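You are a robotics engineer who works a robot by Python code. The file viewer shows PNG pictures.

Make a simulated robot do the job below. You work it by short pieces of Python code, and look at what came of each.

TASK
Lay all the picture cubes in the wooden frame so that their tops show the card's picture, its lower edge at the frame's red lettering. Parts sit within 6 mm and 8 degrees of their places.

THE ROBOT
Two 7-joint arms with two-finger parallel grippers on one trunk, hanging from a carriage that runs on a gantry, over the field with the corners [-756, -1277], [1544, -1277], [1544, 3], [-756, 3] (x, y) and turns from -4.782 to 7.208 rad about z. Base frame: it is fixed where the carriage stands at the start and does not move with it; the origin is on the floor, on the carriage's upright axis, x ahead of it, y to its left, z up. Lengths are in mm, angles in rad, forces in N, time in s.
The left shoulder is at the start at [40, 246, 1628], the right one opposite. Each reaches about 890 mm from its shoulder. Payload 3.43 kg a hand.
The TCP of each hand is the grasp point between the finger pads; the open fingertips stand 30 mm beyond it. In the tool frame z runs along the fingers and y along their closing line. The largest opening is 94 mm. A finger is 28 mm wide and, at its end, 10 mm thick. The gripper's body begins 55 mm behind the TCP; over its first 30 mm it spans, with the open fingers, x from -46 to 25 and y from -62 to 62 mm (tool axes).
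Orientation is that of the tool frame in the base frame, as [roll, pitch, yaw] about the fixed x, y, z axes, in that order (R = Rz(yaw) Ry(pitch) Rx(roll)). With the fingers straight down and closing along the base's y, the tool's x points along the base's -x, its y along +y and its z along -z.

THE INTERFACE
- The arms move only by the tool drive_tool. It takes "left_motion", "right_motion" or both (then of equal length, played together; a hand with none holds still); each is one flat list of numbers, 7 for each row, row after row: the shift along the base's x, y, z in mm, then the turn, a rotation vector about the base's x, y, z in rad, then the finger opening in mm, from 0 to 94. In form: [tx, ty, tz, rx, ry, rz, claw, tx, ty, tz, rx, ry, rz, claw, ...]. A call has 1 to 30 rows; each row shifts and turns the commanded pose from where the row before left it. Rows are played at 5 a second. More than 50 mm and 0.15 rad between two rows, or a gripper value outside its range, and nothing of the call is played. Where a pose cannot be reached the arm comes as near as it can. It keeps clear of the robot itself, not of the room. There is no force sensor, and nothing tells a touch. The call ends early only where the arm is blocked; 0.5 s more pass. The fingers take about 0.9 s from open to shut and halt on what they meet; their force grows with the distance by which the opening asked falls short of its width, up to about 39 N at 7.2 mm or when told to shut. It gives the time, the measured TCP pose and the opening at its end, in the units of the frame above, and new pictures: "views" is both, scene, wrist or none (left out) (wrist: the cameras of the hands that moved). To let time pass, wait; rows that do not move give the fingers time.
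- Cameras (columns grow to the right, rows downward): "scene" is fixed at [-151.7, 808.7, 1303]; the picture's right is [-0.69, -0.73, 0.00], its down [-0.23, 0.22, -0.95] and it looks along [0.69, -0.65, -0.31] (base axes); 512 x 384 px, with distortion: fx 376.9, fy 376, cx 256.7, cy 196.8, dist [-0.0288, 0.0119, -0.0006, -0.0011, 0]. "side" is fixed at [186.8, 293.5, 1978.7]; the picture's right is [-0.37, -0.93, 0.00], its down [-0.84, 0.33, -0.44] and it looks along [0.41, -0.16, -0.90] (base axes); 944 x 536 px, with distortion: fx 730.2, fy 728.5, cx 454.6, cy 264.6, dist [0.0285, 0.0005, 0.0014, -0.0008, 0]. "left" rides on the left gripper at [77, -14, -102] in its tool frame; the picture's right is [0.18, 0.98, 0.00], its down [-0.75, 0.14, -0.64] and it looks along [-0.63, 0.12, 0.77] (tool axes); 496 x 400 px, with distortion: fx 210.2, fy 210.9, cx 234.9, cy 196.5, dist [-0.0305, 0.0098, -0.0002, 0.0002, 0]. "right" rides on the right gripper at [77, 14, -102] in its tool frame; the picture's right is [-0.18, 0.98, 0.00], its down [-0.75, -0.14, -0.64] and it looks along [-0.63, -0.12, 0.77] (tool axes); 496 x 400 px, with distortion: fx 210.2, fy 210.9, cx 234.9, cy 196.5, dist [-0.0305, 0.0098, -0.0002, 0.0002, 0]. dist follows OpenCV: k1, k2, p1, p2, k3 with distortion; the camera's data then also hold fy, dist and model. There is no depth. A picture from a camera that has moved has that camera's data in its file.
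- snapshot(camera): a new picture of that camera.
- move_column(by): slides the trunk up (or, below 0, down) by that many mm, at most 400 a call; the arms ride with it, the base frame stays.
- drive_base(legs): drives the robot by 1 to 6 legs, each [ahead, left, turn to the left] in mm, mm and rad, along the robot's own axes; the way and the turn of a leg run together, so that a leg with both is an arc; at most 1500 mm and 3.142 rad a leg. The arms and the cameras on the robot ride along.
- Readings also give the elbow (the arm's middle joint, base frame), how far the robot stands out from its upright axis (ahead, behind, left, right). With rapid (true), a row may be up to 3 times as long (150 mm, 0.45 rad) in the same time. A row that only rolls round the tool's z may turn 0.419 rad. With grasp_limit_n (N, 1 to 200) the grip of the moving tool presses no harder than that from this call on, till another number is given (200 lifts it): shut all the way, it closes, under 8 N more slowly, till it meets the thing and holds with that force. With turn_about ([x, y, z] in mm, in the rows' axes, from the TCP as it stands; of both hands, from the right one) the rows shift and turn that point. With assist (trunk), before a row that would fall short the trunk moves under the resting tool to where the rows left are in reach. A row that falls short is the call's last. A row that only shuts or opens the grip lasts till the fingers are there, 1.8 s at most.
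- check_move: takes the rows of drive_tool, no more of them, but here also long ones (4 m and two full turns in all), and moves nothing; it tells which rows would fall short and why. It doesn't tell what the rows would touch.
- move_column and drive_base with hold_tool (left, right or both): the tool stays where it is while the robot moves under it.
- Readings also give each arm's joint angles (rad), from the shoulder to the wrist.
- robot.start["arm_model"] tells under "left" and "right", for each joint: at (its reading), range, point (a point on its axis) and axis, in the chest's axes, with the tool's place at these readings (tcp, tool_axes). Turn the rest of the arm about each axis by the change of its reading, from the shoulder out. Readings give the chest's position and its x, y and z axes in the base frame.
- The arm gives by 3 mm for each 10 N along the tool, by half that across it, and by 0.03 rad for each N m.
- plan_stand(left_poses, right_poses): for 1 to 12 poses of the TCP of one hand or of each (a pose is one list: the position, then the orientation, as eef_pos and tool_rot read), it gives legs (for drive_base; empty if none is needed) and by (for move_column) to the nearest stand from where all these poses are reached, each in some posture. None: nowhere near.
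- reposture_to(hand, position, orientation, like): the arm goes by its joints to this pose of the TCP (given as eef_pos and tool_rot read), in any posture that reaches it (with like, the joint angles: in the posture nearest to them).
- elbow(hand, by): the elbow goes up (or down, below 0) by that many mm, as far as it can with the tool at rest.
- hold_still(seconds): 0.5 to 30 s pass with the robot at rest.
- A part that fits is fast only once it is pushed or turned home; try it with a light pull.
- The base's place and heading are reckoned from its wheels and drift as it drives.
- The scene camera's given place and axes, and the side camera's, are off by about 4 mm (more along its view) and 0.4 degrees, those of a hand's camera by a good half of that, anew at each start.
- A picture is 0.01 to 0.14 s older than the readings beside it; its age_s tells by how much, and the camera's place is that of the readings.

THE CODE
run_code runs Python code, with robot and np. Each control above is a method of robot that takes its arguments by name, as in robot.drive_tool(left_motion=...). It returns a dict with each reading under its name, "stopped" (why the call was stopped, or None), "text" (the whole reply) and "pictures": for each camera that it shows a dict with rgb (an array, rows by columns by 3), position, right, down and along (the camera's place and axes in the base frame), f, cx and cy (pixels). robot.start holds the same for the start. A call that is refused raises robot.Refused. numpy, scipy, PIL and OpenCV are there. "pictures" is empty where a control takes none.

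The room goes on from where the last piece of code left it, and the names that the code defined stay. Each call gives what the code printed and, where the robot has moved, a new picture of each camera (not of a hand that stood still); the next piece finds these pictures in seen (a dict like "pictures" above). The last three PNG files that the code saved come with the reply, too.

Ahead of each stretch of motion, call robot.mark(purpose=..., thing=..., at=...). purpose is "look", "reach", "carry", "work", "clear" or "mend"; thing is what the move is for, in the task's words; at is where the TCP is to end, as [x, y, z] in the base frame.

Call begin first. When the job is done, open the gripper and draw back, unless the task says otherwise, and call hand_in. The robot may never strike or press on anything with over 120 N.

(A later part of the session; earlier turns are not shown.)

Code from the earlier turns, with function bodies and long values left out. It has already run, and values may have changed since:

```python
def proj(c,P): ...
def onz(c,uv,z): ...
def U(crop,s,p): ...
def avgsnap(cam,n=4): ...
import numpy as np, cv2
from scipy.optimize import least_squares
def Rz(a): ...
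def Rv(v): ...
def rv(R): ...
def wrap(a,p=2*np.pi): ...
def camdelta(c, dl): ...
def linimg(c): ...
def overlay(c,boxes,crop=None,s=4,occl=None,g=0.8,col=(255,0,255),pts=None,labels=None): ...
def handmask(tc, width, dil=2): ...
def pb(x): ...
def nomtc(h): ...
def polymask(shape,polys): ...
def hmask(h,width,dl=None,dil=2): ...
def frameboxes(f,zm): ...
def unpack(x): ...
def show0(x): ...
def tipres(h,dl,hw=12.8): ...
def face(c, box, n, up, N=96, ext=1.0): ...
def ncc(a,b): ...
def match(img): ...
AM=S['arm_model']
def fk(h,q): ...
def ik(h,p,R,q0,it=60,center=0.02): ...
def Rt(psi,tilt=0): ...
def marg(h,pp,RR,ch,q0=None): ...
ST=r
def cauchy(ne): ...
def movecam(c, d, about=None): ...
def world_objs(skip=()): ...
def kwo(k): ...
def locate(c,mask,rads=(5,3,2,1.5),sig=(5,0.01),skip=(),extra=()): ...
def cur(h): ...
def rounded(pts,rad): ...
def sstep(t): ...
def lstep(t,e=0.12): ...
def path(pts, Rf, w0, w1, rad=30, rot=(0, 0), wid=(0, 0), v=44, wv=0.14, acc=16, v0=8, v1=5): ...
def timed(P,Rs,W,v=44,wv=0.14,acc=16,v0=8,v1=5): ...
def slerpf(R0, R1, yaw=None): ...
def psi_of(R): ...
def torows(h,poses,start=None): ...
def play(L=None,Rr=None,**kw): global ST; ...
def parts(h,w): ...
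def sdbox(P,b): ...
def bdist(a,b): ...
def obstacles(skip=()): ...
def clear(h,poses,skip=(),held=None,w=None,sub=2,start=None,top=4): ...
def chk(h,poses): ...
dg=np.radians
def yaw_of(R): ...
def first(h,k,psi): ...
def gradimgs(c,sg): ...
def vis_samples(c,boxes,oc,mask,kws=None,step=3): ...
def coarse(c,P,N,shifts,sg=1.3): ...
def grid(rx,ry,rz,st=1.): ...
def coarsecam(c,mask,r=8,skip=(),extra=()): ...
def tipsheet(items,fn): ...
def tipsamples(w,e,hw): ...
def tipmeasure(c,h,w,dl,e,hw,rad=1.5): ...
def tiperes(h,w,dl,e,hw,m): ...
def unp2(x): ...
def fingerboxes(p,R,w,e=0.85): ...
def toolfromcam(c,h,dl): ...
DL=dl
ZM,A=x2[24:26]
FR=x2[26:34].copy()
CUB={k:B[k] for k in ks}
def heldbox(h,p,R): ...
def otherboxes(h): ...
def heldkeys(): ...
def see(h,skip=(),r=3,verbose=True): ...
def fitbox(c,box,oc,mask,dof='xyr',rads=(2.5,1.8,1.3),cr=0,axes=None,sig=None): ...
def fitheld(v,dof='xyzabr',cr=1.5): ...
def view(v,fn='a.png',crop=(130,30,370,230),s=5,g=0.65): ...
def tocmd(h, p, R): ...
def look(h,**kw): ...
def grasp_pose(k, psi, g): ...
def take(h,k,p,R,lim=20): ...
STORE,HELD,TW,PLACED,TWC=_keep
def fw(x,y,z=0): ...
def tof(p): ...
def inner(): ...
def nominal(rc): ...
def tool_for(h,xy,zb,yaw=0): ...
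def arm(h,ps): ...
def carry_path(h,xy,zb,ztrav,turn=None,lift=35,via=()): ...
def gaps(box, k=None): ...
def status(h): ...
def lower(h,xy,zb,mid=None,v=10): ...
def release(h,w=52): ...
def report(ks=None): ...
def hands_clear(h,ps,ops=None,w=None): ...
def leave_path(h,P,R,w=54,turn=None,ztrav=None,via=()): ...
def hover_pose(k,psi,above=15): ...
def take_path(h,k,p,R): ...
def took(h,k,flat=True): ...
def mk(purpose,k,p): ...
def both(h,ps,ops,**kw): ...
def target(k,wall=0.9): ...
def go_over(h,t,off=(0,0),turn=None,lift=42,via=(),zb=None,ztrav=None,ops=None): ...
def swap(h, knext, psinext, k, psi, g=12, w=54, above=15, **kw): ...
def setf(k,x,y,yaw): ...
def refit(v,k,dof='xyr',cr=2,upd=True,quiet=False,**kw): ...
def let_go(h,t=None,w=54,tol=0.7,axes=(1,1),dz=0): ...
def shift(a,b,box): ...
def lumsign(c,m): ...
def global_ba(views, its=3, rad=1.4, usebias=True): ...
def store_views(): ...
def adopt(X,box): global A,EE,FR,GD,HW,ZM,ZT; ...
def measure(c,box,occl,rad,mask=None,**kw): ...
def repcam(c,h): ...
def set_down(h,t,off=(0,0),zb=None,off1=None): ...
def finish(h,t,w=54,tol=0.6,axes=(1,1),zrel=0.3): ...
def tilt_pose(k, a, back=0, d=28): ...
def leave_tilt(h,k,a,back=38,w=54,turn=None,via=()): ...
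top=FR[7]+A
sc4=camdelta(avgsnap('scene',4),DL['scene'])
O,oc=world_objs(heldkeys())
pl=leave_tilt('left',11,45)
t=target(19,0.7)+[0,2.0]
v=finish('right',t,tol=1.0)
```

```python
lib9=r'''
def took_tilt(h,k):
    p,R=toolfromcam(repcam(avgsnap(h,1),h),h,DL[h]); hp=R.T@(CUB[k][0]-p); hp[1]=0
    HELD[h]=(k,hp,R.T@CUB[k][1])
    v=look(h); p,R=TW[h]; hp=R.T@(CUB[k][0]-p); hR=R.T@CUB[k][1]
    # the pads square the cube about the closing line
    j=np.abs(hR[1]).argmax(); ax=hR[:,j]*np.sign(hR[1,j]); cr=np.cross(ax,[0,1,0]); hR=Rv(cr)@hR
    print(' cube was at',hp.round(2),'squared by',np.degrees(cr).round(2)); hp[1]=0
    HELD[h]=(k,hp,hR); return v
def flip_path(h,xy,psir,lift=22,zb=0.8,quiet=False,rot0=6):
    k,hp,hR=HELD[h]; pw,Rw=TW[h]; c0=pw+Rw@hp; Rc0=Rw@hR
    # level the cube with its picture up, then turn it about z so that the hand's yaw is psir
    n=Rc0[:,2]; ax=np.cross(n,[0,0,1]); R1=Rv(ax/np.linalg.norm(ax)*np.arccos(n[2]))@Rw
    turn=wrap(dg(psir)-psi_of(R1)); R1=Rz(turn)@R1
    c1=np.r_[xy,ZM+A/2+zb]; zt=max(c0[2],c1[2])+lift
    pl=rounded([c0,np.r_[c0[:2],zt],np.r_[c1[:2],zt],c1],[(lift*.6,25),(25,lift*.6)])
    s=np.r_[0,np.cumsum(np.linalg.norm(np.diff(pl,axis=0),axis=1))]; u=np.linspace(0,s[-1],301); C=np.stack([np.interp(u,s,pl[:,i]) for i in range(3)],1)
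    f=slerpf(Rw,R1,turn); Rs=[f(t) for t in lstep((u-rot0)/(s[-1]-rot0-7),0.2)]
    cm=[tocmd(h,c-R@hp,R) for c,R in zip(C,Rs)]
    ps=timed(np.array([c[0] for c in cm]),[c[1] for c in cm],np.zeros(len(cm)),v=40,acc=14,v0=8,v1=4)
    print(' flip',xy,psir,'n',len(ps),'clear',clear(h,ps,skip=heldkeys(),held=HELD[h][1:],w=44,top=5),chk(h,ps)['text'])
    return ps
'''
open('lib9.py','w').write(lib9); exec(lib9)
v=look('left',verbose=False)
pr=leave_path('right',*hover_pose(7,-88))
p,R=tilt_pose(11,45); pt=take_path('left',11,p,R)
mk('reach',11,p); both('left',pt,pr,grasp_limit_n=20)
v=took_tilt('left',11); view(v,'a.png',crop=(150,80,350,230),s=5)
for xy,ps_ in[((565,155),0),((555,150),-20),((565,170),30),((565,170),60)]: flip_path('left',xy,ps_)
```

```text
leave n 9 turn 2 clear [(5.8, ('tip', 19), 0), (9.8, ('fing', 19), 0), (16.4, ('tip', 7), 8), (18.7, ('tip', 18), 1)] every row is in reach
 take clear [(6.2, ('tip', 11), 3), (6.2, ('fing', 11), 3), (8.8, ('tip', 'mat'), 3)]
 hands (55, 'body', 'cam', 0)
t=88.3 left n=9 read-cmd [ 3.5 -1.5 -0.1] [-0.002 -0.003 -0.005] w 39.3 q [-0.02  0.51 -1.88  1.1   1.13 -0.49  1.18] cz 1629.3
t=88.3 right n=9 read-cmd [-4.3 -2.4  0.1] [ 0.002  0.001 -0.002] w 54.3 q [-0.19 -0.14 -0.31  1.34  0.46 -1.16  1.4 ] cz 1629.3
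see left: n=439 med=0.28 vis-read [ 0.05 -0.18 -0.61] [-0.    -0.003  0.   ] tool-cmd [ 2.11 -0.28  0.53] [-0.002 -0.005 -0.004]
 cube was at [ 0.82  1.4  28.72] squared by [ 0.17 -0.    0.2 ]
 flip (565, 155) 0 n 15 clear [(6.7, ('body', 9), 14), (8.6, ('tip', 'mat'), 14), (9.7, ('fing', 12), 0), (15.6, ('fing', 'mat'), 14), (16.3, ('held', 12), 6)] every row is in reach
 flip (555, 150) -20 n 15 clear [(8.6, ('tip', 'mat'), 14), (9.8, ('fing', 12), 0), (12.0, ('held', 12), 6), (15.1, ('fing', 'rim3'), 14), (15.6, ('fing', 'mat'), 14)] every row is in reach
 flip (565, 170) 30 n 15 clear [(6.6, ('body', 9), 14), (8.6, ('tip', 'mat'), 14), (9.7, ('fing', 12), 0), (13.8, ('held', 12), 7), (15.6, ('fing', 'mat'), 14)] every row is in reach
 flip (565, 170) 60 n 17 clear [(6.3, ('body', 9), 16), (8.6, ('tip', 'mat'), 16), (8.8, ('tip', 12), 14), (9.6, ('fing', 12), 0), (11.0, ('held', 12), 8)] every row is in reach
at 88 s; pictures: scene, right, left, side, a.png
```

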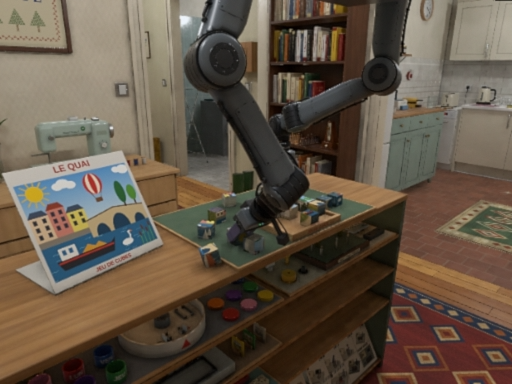

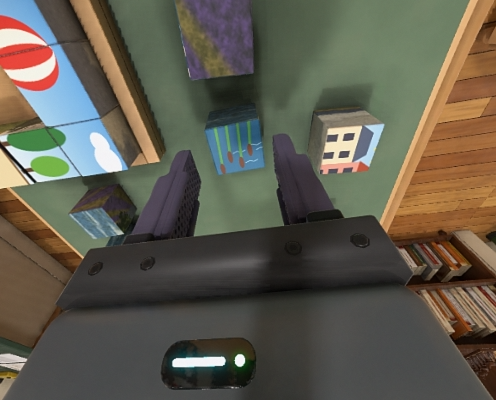

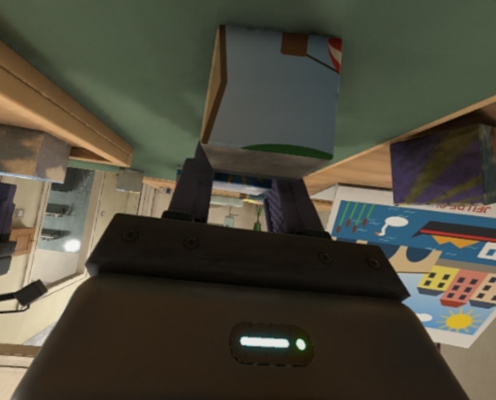

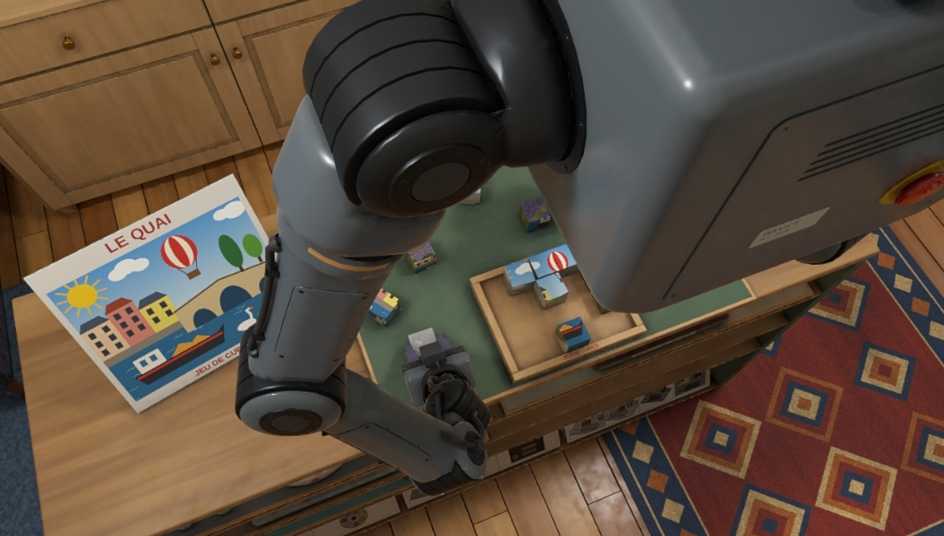

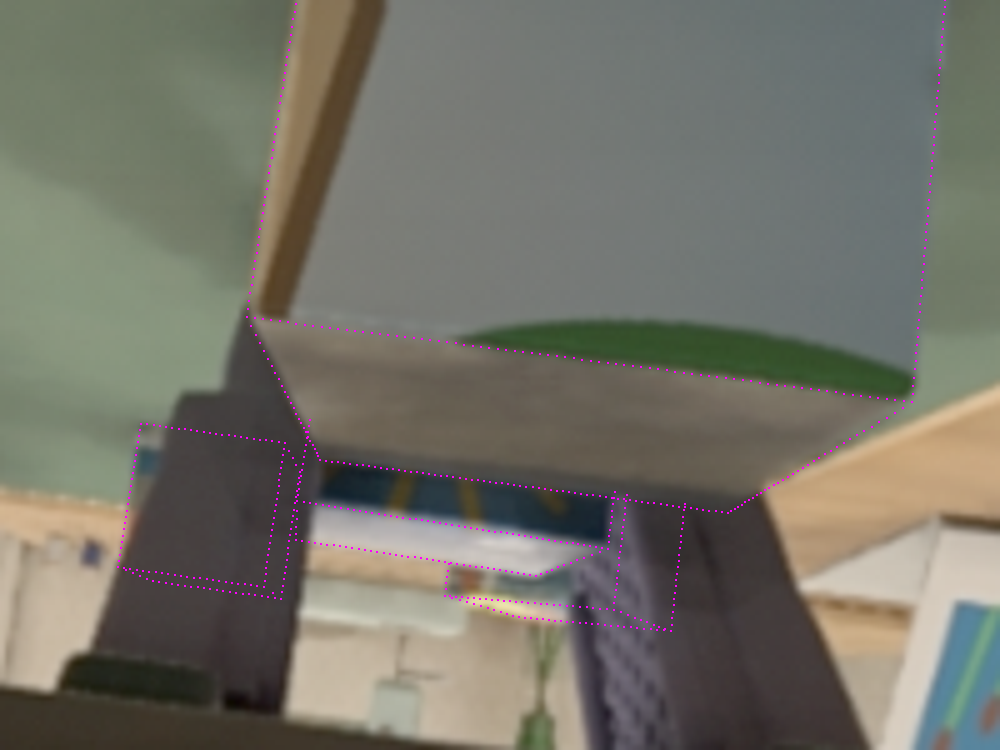

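```python
ps=flip_path('left',(562,149),-10)
mk('work',11,ps[-1][0]); both('left',ps,None)
v=look('left'); fitheld(v,'xzb',cr=1)
b=heldbox('left',*TW['left']); print(b[0],b[0][2]-A/2-ZM,np.degrees(rv(b[1]))); view(v,'a.png',crop=(130,30,370,230),s=4.5)
```

```text
flip (562, 149) -10 n 15 clear [(8.6, ('tip', 'mat'), 14), (9.8, ('fing', 12), 0), (15.3, ('held', 12), 6), (15.6, ('fing', 'mat'), 14), (16.5, ('fing', 'rim3'), 14)] every row is in reach
 hands (73, 'wrist', 'cam', 13)
t=91.8 left n=15 read-cmd [ 1.5 -4.3  4.2] [-0.005  0.008 -0.002] w 39.1 q [ 0.46 -0.04 -0.77  0.09 -1.18 -0.92  1.27] cz 1629.7
see left: n=478 med=0.15 vis-read [-0.38  0.8  -0.9 ] [ 0.001 -0.001 -0.002] tool-cmd [ 0.96 -3.56  3.13] [-0.004  0.007 -0.003]
 held 11: n=24 med=0.40 at [ 0.18 -0.   27.68] was [ 0.82  0.   28.72] skew [ 0.    0.34 -0.  ] sd [0.375 0.71  0.019]
[561.82  145.632 881.813] 3.9221974435389484 [  0.044   1.024 -10.279]
at 92 s; pictures: scene, left, side, a.png
```

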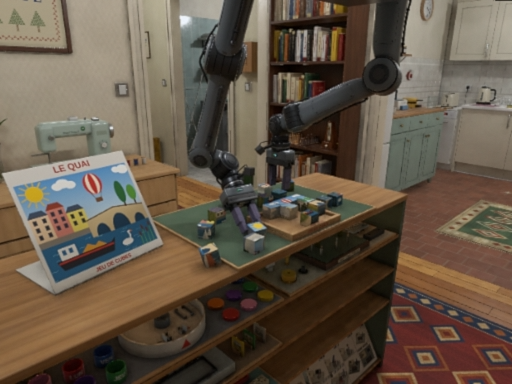

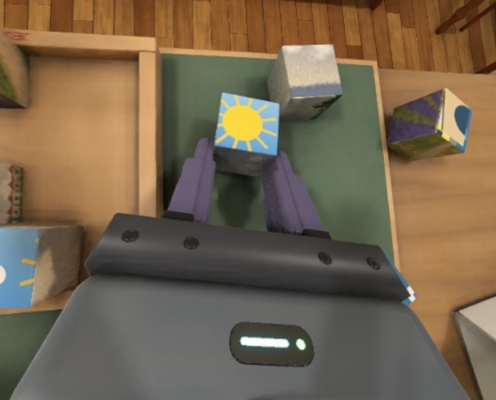

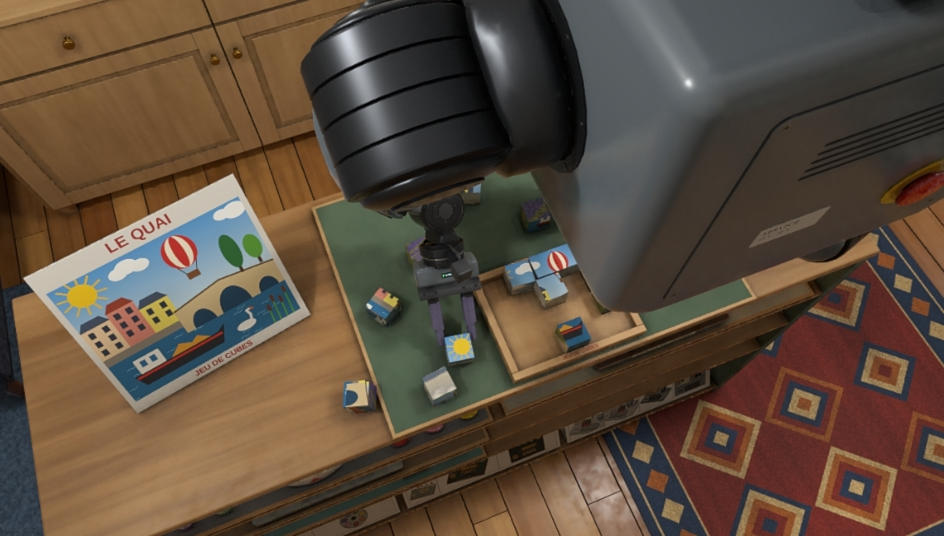

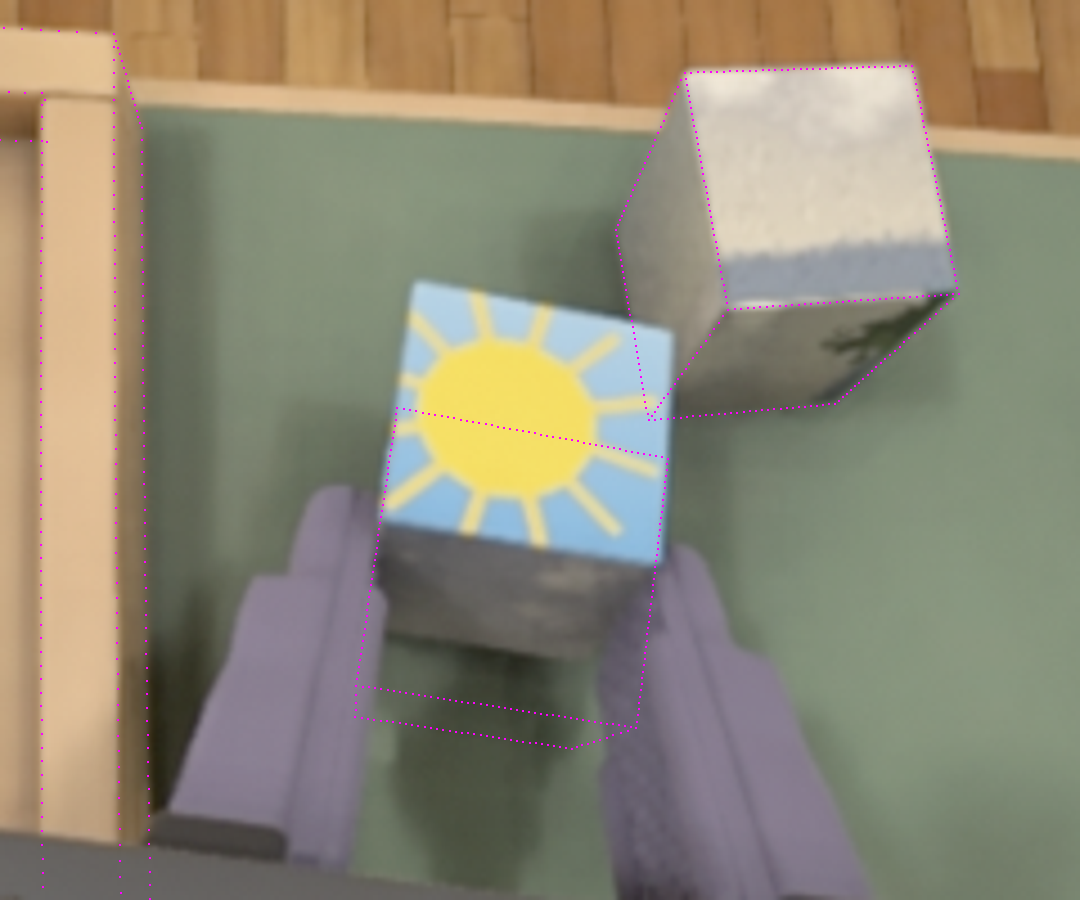

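```python
uvs=np.array([U((130,30),4.5,q) for q in[(415,281),(673,331),(662,565),(383,520)]])
L=np.array([[-1,-1,1],[-1,1,1],[1,1,1],[1,-1,1.]])*A/2
b0=heldbox('left',*TW['left'])
f=lambda x:(proj(v['c'],b0[0]+x[:3]+L@(Rv(x[3:])@b0[1]).T)-uvs).ravel()
rs=least_squares(f,[-15,0,0,0,0,0]); b=(b0[0]+rs.x[:3],Rv(rs.x[3:])@b0[1],b0[2]); print(rs.fun.round(1))
O,oc=world_objs(heldkeys()); b,ne,md,sd=fitbox(v['c'],b,oc,hmask('left',41,dil=1),'xyzabr'); print(ne,md,sd)
p,R=TW['left']; print('world',b[0],b[0][2]-A/2-ZM,np.degrees(rv(b[1])),'tool',R.T@(b[0]-p),np.degrees(rv(R.T@b[1]@HELD['left'][2].T)))
overlay(v['c'],[b,CUB[12]],(170,50,350,200),6).save('a.png')
sd_=camdelta(avgsnap('side',3),DL['side']); overlay(sd_,[b,CUB[12],CUB[9]],(360,260,520,420),6).save('b.png')
sc4=camdelta(avgsnap('scene',4),DL['scene']); overlay(sc4,[b,CUB[12],CUB[9]]+fingerboxes(p,R,39.2),(190,180,290,270),10).save('c.png')
print(ST['text'])
```

```text
[ 0.1  0.  -0.1 -0.1  0.1  0.1 -0.1 -0. ]
142 0.09149984646987479 [0.143 0.25  0.312 0.014 0.004 0.006]
world [543.205 149.069 880.798] 2.9071649998522844 [ -0.412  -9.603 -10.216] tool [12.715  0.061 41.894] [ -0.327 -10.612  -0.377]
time: 91.8
left_eef_pos: [581.9, 141.4, 902.2]
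left_tool_rot: [-3.139, -0.795, 2.961]
left_width: 39.1
left_joint angles: [0.463, -0.042, -0.766, 0.094, -1.176, -0.923, 1.269]
left_elbow: [621.2, 184.2, 1336.1]
right_eef_pos: [723.7, -134.8, 943.8]
right_tool_rot: [3.138, -0.004, 1.59]
right_width: 54.3
right_joint angles: [-0.188, -0.12, -0.323, 1.344, 0.435, -1.164, 1.44]
right_elbow: [416.4, -224.0, 1291.7]
left joints allow a turn about the tool's z of: [4.189, -1.745]
trunk travel left (down, up): [-781.0, 0.0]
robot x, y, heading: [412.3, -26.4, -0.005]
stands out: [401.0, 94.0, 314.0, 310.0]
chest position: [411.1, -25.7, 1629.7]
chest axes: [[1.0, -0.0071, 0.0003], [0.0071, 1.0, -0.0003], [-0.0003, 0.0003, 1.0]]
at 92 s; pictures: a.png, b.png, c.png
```

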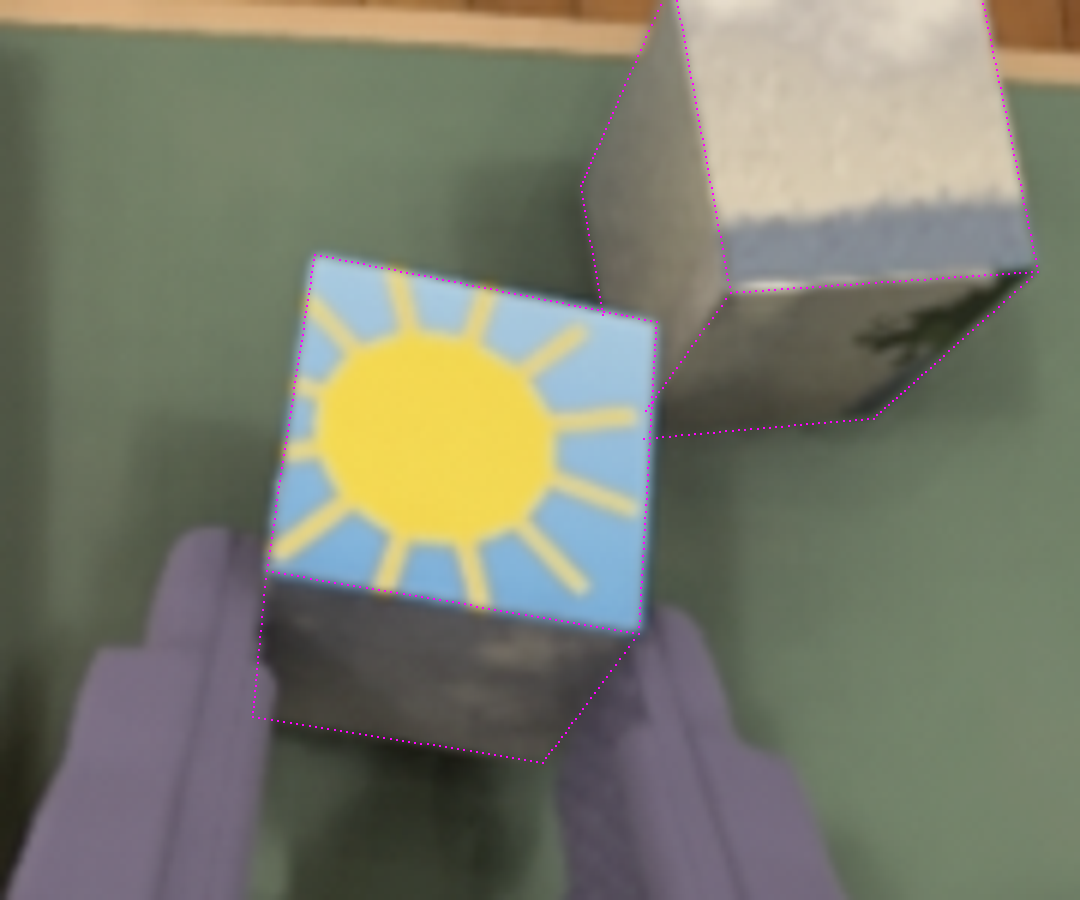

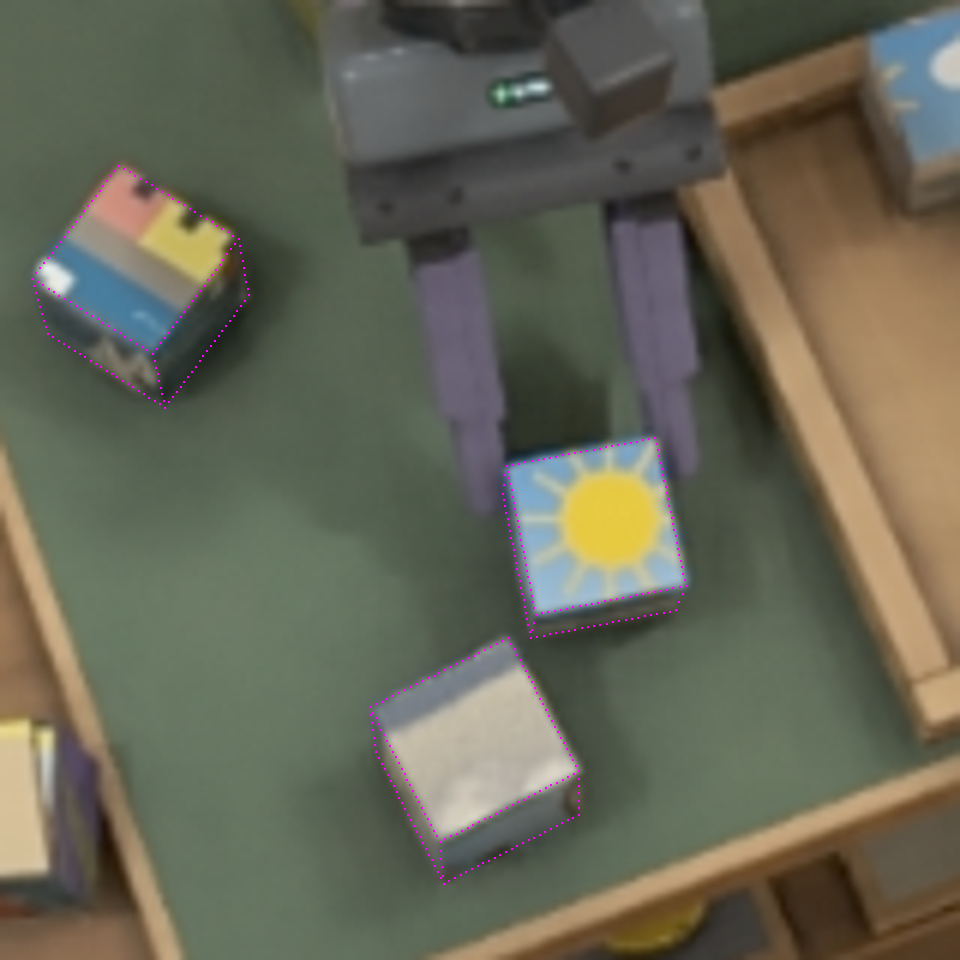

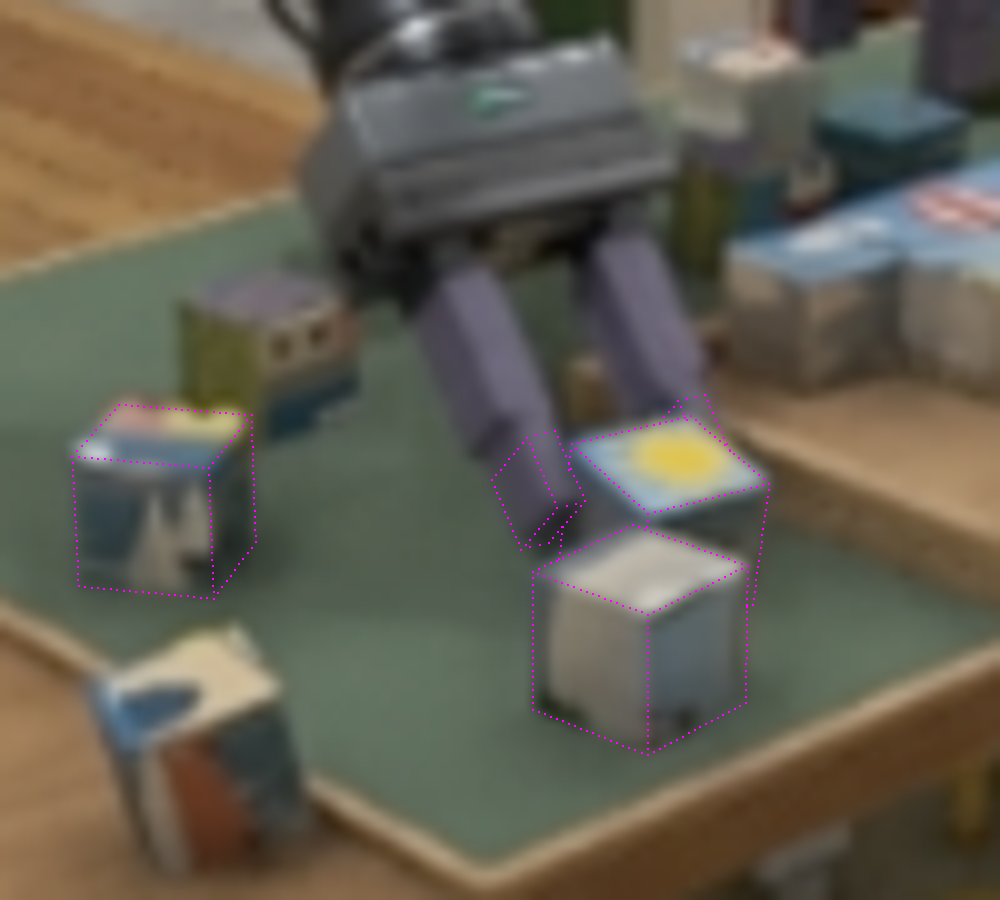

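```python
STORE.pop()
p,R,w=cur('left'); mk('clear',11,p); play([(p,R,58)])
HELD['left']=None; CUB[11]=(np.array([b[0][0]+3,b[0][1],ZM+A/2]),Rz(yaw_of(b[1])),b[2])
v=look('left',skip=[11]); refit(v,11,cr=4); refit(v,12); view(v,'a.png',crop=(130,30,370,230),s=4.5)
def qpath(h,ps,q0=None):
    ch=np.array(ST['chest position']); Rc=np.array(ST['chest axes']); q=np.array(ST[h+'_joint angles']) if q0 is None else q0; out=[]
    for p,R,w in ps:
        q,e,mg,pts=ik(h,Rc@(p-ch),Rc@R,q,14); out.append(np.r_[q,e])
    return np.array(out)
def wristd(h,ps):
    ch=np.array(ST['chest position']); sh=ch+np.array(ST['chest axes']).T@np.array(AM[h]['point'][1])
    return np.array([np.linalg.norm(p-190*R[:,2]-sh) for p,R,w in ps]).round()
print(wristd('left',ps))
```

```text
t=92.8 left n=1 read-cmd [ 0.3 -0.1 -0.7] [-0.002  0.001 -0.   ] w 57.9 q [ 0.46 -0.03 -0.78  0.11 -1.18 -0.91  1.27] cz 1629.5
see left: n=466 med=0.17 vis-read [-0.84 -0.1   0.71] [ 0.001 -0.001 -0.002] tool-cmd [0.17 0.17 0.13] [-0.003 -0.    -0.001]
 cube 11: n=165 med=0.08 moved [ 0.5  -0.42  0.  ] [0.   0.   0.38] sd [0.05 0.06 0.  ] 
 cube 12: n=203 med=0.17 moved [-0.03  0.01  0.  ] [-0.    0.   -0.27] sd [0.08 0.07 0.01] 
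[584. 565. 545. 531. 523. 521. 524. 533. 547. 566. 589. 613. 634. 652. 659.]
at 93 s; pictures: scene, left, side, a.png
```

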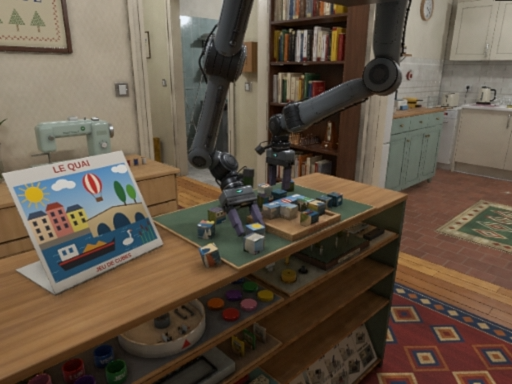

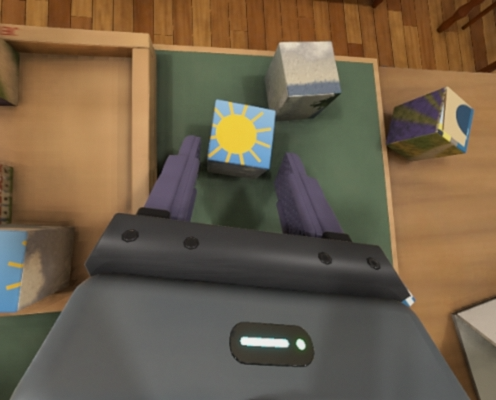

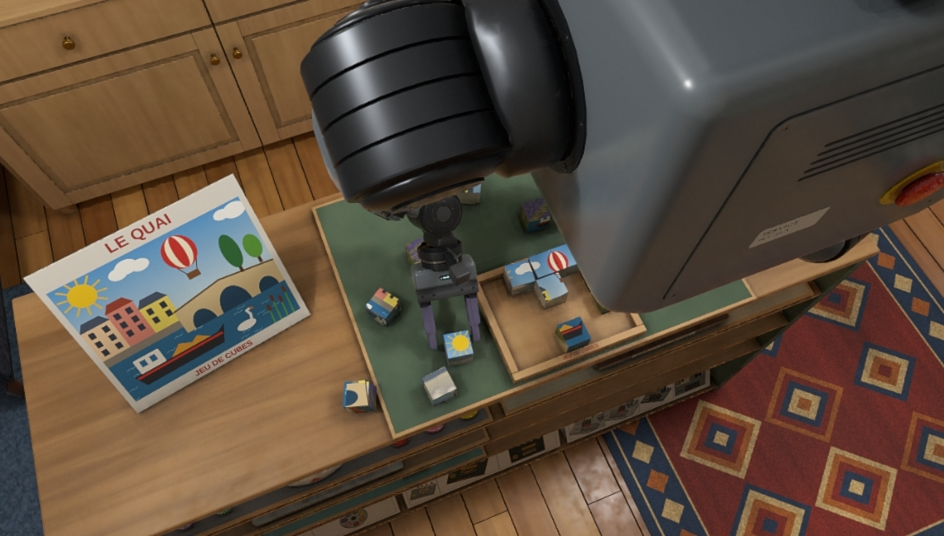

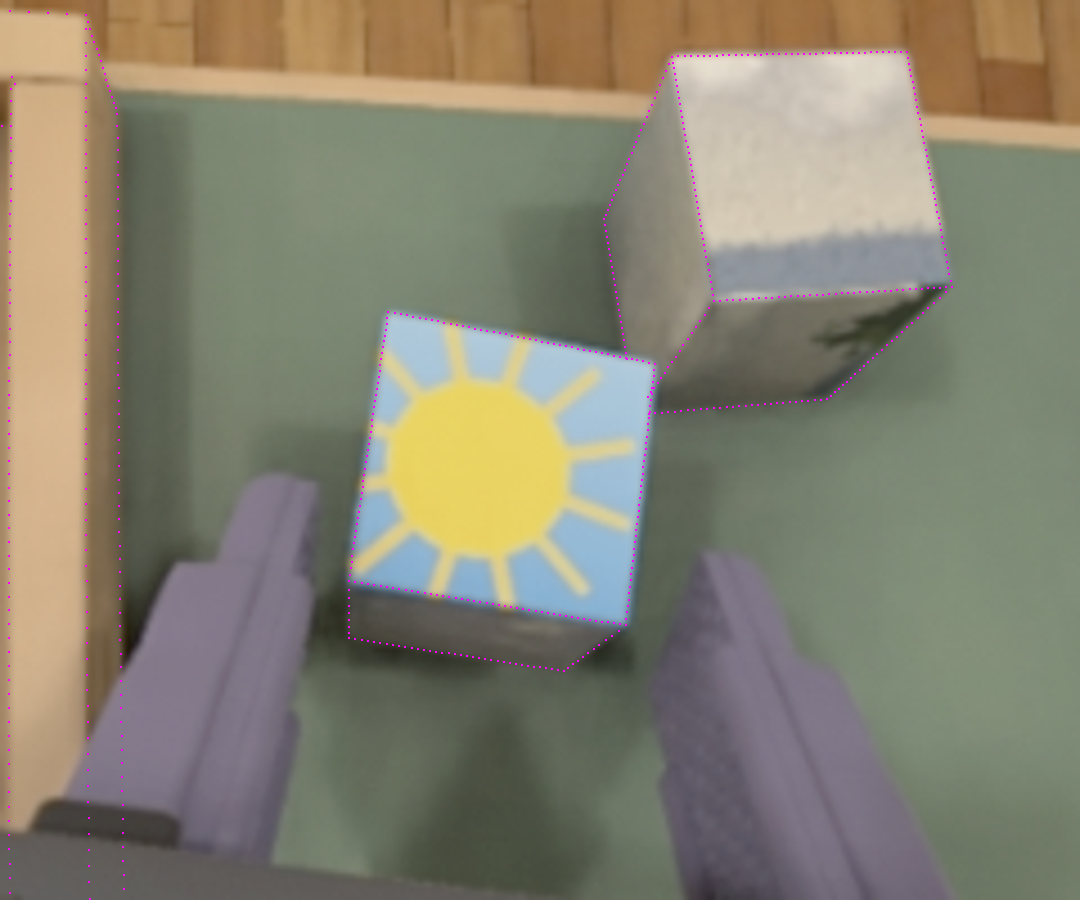

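```python
for q4 in(0.1,0.3,0.5,0.7,0.9,1.1):
    q=np.array(AM['left']['at']); q[3]=q4; q[4]=0; p_,R_,pts,_=fk('left',q); print(q4,np.linalg.norm(p_-190*R_[:,2]-pts[1]).round(1),end='; ')
def regrip_path(h,k,psi,above=12,w=54,turn=None,v0=5,acc=10,up=50):
    P,R=hover_pose(k,psi,above); pc,Rc=tocmd(h,P,R); p0,R0,w0=cur(h)
    if turn is None: turn=wrap(psi_of(Rc)-psi_of(R0))
    zt=max(p0[2]+up,pc[2]+8)
    pl=rounded([p0,np.r_[p0[:2],zt],np.r_[pc[:2],zt],pc],[(14,14),(14,8)])
    s=np.r_[0,np.cumsum(np.linalg.norm(np.diff(pl,axis=0),axis=1))]; u=np.linspace(0,s[-1],301); Pp=np.stack([np.interp(u,s,pl[:,i]) for i in range(3)],1)
    d=rv(Rz(-turn)@Rc@R0.T)
    Rs=[Rz(turn*b_)@Rv(d*a_)@R0 for a_,b_ in zip(lstep((u-14)/(s[-1]-18),0.2),lstep((u-34)/(s[-1]-37),0.15))]
    ps=timed(Pp,Rs,w0+(w-w0)*sstep(u/s[-1]*2-0.8),v=44,acc=acc,v0=v0,v1=5)
    print(' regrip n',len(ps),'clear',clear(h,ps,skip=heldkeys(),top=5),chk(h,ps)['text'],wristd(h,ps))
    return ps
ps=regrip_path('left',11,-100,v0=3,acc=6)
print(qpath('left',ps).round(2))
```

```text
0.1 702.2; 0.3 701.5; 0.5 693.7; 0.7 679.0; 0.9 657.6; 1.1 629.6;  regrip n 22 clear [(6.3, ('tip', 11), 3), (6.3, ('fing', 11), 0), (10.9, ('fing', 'rim3'), 0), (11.4, ('tip', 'mat'), 0), (16.5, ('tip', 12), 21)] every row is in reach [654. 643. 627. 610. 590. 577. 567. 558. 548. 540. 532. 526. 520. 515. 512. 510. 509. 508. 508. 509. 510. 514.]
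[[ 0.36  0.03 -0.62  0.31 -1.23 -1.09  1.32  0.  ]
 [ 0.31  0.06 -0.54  0.44 -1.33 -1.19  1.41  0.  ]
 [ 0.21  0.09 -0.45  0.63 -1.42 -1.27  1.49  0.  ]
 [ 0.1   0.09 -0.34  0.82 -1.44 -1.38  1.49  0.  ]
 [-0.06  0.07 -0.19  1.06 -1.32 -1.51  1.31  0.  ]
 [-0.15  0.09 -0.22  1.22 -1.14 -1.53  1.1   0.  ]
 [-0.18  0.14 -0.32  1.3  -1.05 -1.52  0.99  0.  ]
 [-0.19  0.2  -0.43  1.37 -1.   -1.48  0.93  0.  ]
 [-0.18  0.28 -0.55  1.43 -0.95 -1.43  0.87  0.  ]
 [-0.16  0.36 -0.68  1.48 -0.91 -1.37  0.83  0.  ]
 [-0.12  0.44 -0.81  1.53 -0.85 -1.3   0.78  0.  ]
 [-0.07  0.52 -0.96  1.57 -0.77 -1.24  0.72  0.  ]
 [-0.01  0.58 -1.09  1.61 -0.69 -1.17  0.64  0.  ]
 [ 0.05  0.63 -1.21  1.64 -0.61 -1.11  0.55  0.  ]
 [ 0.09  0.67 -1.29  1.66 -0.54 -1.06  0.46  0.  ]
 [ 0.12  0.69 -1.35  1.68 -0.49 -1.02  0.38  0.  ]
 [ 0.14  0.71 -1.4   1.68 -0.46 -0.99  0.31  0.  ]
 [ 0.16  0.72 -1.43  1.69 -0.44 -0.97  0.24  0.  ]
 [ 0.17  0.72 -1.45  1.69 -0.43 -0.96  0.19  0.  ]
 [ 0.17  0.72 -1.46  1.69 -0.42 -0.94  0.14  0.  ]
 [ 0.17  0.73 -1.47  1.68 -0.41 -0.93  0.11  0.  ]
 [ 0.17  0.72 -1.47  1.67 -0.39 -0.93  0.08  0.  ]]
at 93 s; pictures: scene, side
```

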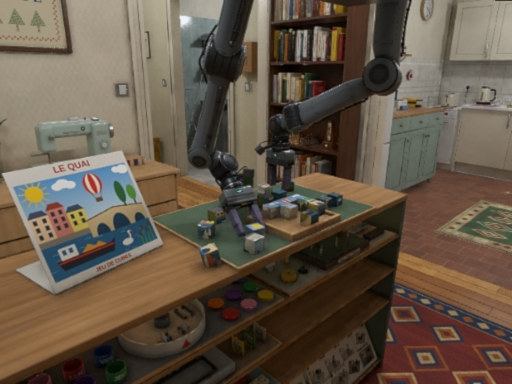

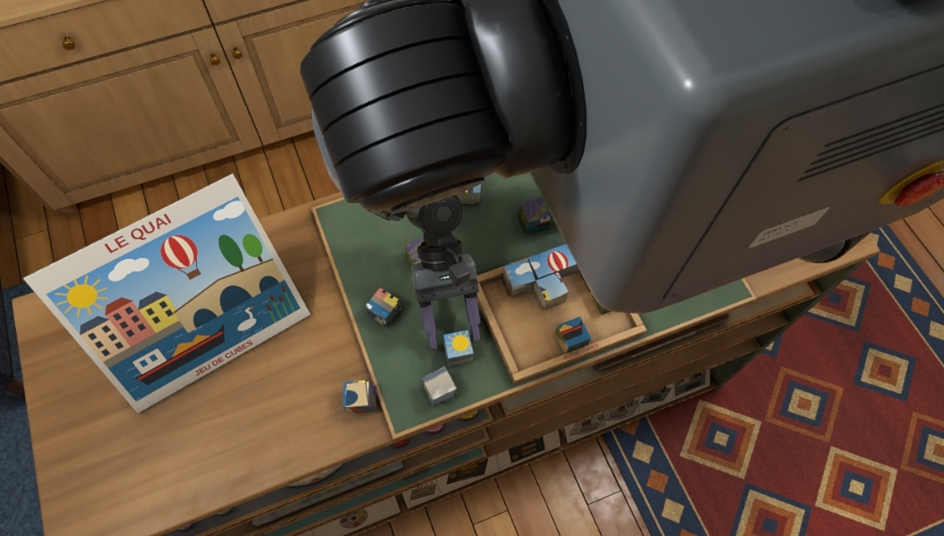

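```python
print({k:v for k,v in chk('left',ps).items() if k!='pictures'})
mk('reach',11,grasp_pose(11,dg(-100),10)[0]); both('left',ps,None)
v=look('left'); refit(v,11); refit(v,12); print(match(face(v['c'],CUB[11],(0,0,1),(1,0,0)))[:3])
p,R=grasp_pose(11,dg(-100),10); pt=take_path('left',11,p,R); view(v,'a.png',crop=(130,30,370,230),s=4)
```

```text
{'stopped': None, 'text': 'every row is in reach', 'every row is in reach': ''}
 hands (66, 'wrist', 'cam', 6)
t=97.5 left n=22 read-cmd [0.3 0.3 0.2] [ 0.002  0.001 -0.002] w 53.9 q [ 0.29  0.71 -1.62  1.67 -0.42 -0.91  0.22] cz 1629.1
see left: n=518 med=0.21 vis-read [ 0.53 -0.19 -0.79] [-0.  0.  0.] tool-cmd [ 0.44  0.   -0.18] [ 0.002 -0.001 -0.001]
 cube 11: n=138 med=0.11 moved [0. 0. 0.] [0.   0.   0.26] sd [0.09 0.07 0.01] 
 cube 12: n=140 med=0.25 moved [-0.44 -0.02  0.  ] [-0.    0.    0.02] sd [0.09 0.1  0.01] 
[(np.float32(0.98730946), (0, 0), 0), (np.float32(0.54209214), (0, 0), 1), (np.float32(0.5299237), (0, 0), 3)]
 take clear [(6.8, ('tip', 11), 1), (6.8, ('fing', 11), 2), (10.8, ('fing', 12), 2)]
at 98 s; pictures: scene, left, side, a.png
```

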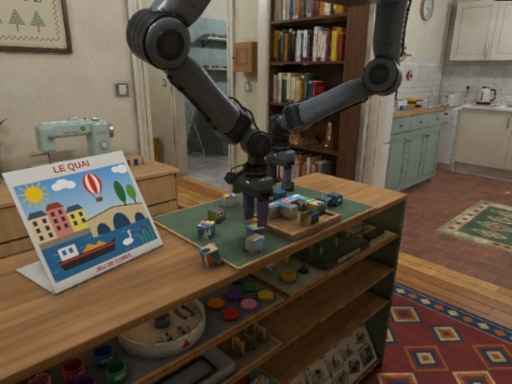

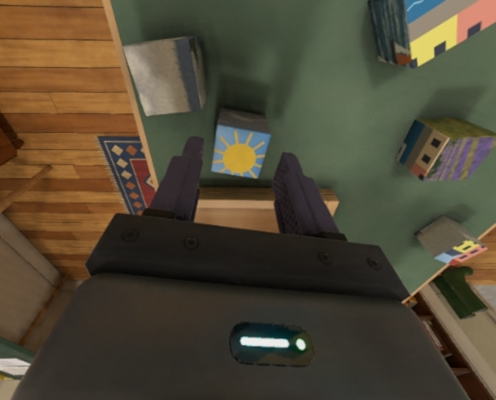

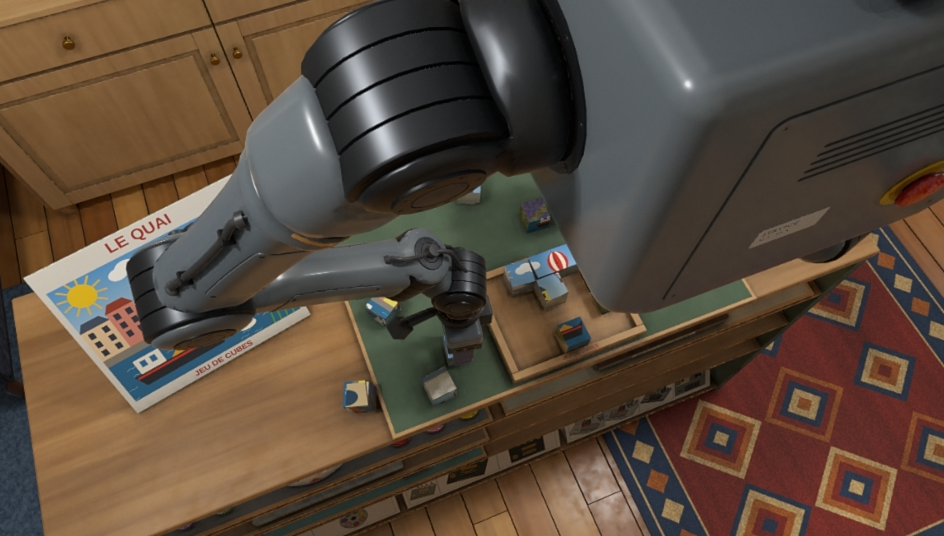

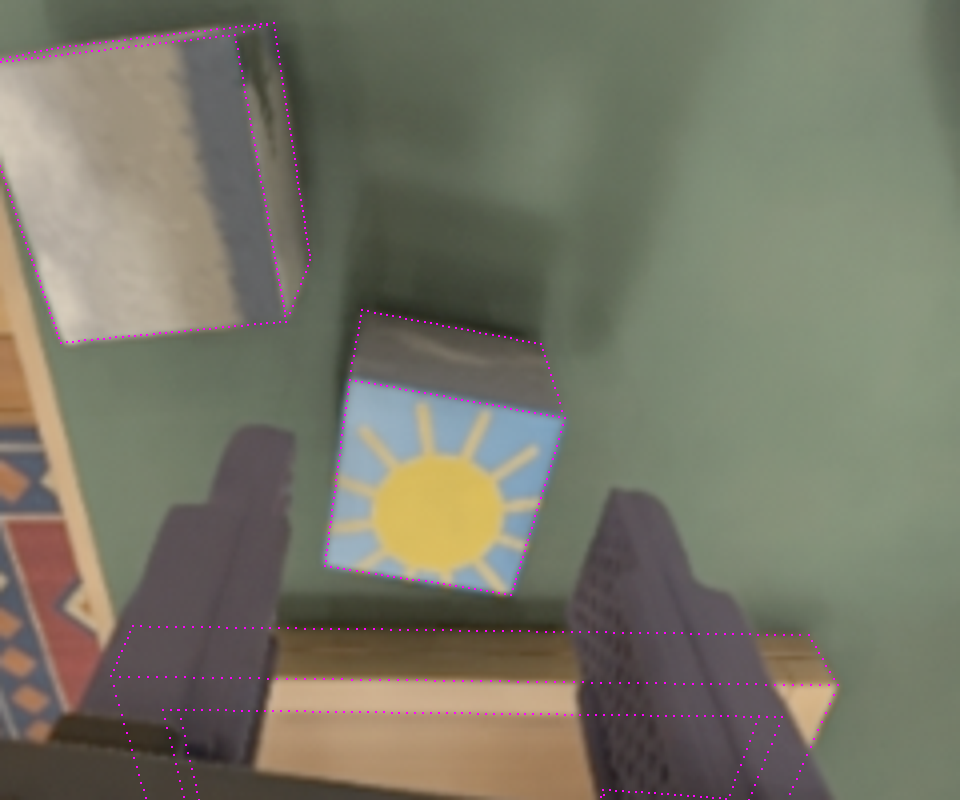

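```python
play(pt,grasp_limit_n=20); assert 37.5<ST['left_width']<41
took('left',11)
t=np.array([62.2,82.4])
v=go_over('left',t,(-2,3.5),zb=FR[6]+6,ztrav=FR[6]+20,lift=22); refit(v,13,cr=0); status('left'); view(v,'a.png',crop=(130,30,370,230),s=4.5)
```

```text
t=99.7 left n=5 read-cmd [ 2.4 -0.3 -1. ] [-0.     0.004 -0.002] w 39.1 q [ 0.28  0.68 -1.63  1.58 -0.39 -0.85  0.18] cz 1629.1
see left: n=398 med=0.22 vis-read [-0.24 -0.26 -0.54] [-0.    -0.    -0.001] tool-cmd [ 1.   -0.81 -0.22] [-0.001  0.004 -0.004]
 cube was at [ 0.86 -0.54 39.68] skew [-0.22  0.22 -0.16]
 held 11: n=108 med=0.18 at [ 0.95  0.   39.68] was [ 0.86  0.   39.68] skew [-0.    0.22 -0.  ] sd [0.088]
 carry n 6 turn 10 clear [(5.2, ('held', 13), 5), (6.2, ('held', 'rim3'), 5), (7.2, ('held', 'rim1'), 5), (12.8, ('tip', 13), 5)] every row is in reach
 hands (39, 'wrist', 'cam', 5)
t=101.6 left n=6 read-cmd [ 0.4 -0.2  0.4] [-0.003  0.002  0.003] w 39.1 q [ 0.29  0.46 -1.39  1.5  -0.7  -0.98  0.44] cz 1629.7
see left: n=596 med=0.18 vis-read [ 0.01  0.59 -0.53] [ 0.     0.    -0.001] tool-cmd [-0.43  0.46  0.43] [-0.001  0.002  0.002]
 held 11: n=107 med=0.18 at [ 0.95  0.   39.68] was [ 0.95  0.   39.68] skew [ 0.    0.22 -0.  ] sd [0.085]
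 held in frame [58.81 87.17] bottom-floor 17.79 tips-tops 7.67 rot [ 0.01 -0.07  0.31] gaps far/near/left/right [  4.1 121.8  -3.6   5.5]
 cube 13: n=37 med=0.08 moved [0.18 0.33 0.  ] [0.   0.   0.33] sd [0.22 0.2  0.02] WEAK
 held in frame [58.81 87.17] bottom-floor 17.79 tips-tops 7.67 rot [ 0.01 -0.07  0.31] gaps far/near/left/right [  4.1 121.8  -3.6   5.5]
at 102 s; pictures: scene, left, side, a.png
```

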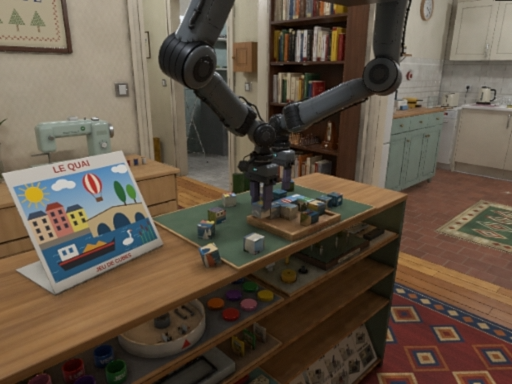

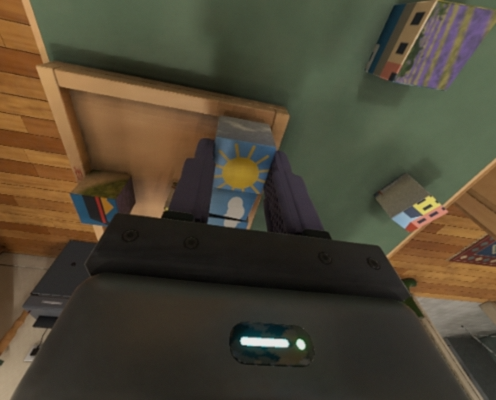

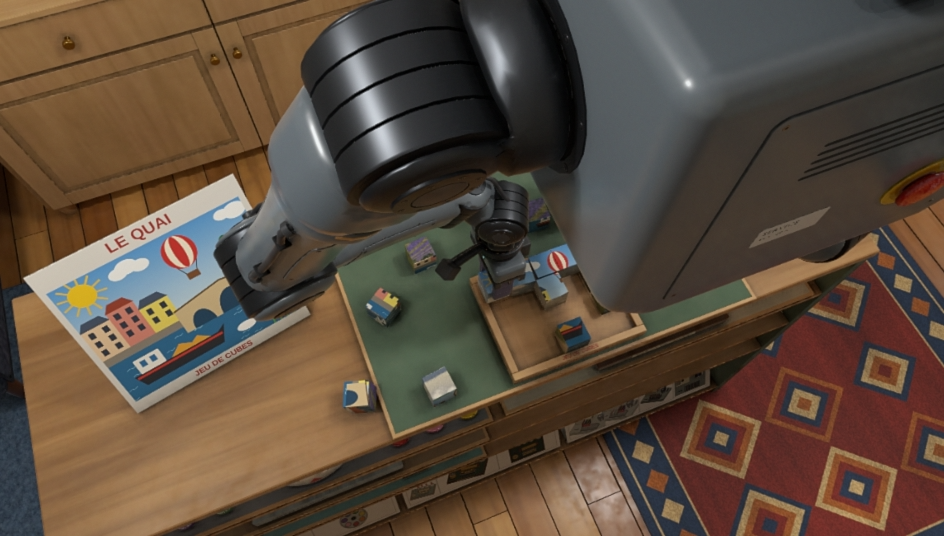

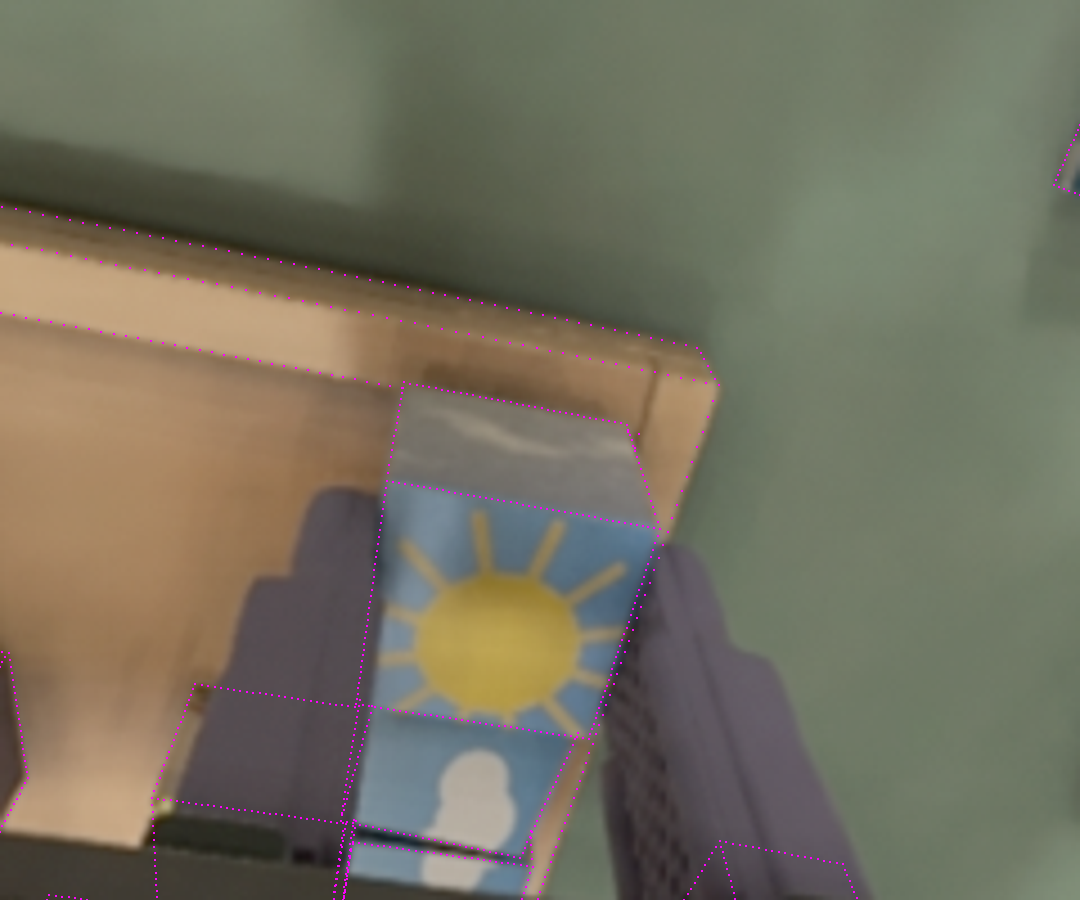

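```python
def step_to(h,xy,zb,mid=None,v=8,fit='x'):
    ps=lower(h,np.array(xy,float),zb,mid=mid,v=v); play(**arm(h,ps))
    v_=look(h); fitheld(v_,fit,cr=1); status(h); return v_
v=step_to('left',(60.6,82.2),FR[6]+1.8,mid=[(np.array([60.4,82.6]),FR[6]+4.5)]); view(v,'a.png',crop=(170,80,330,230),s=6)
```

```text
t=102.3 left n=2 read-cmd [ 0.1 -0.4  0.6] [-0.001  0.003 -0.002] w 39.1 q [ 0.3   0.44 -1.4   1.47 -0.69 -0.97  0.43] cz 1629.7
see left: n=595 med=0.17 vis-read [-0.1  -0.79 -0.07] [-0.001  0.    -0.   ] tool-cmd [-0.22  0.08  0.67] [-0.001  0.001 -0.002]
 held 11: n=104 med=0.14 at [ 0.96  0.   39.68] was [ 0.95  0.   39.68] skew [-0.    0.22 -0.  ] sd [0.084]
 held in frame [60.85 81.84] bottom-floor 13.18 tips-tops 3.07 rot [ 0.02 -0.05 -0.24] gaps far/near/left/right [  2.1 123.8   1.7   0.2]
at 102 s; pictures: scene, left, side, a.png
```

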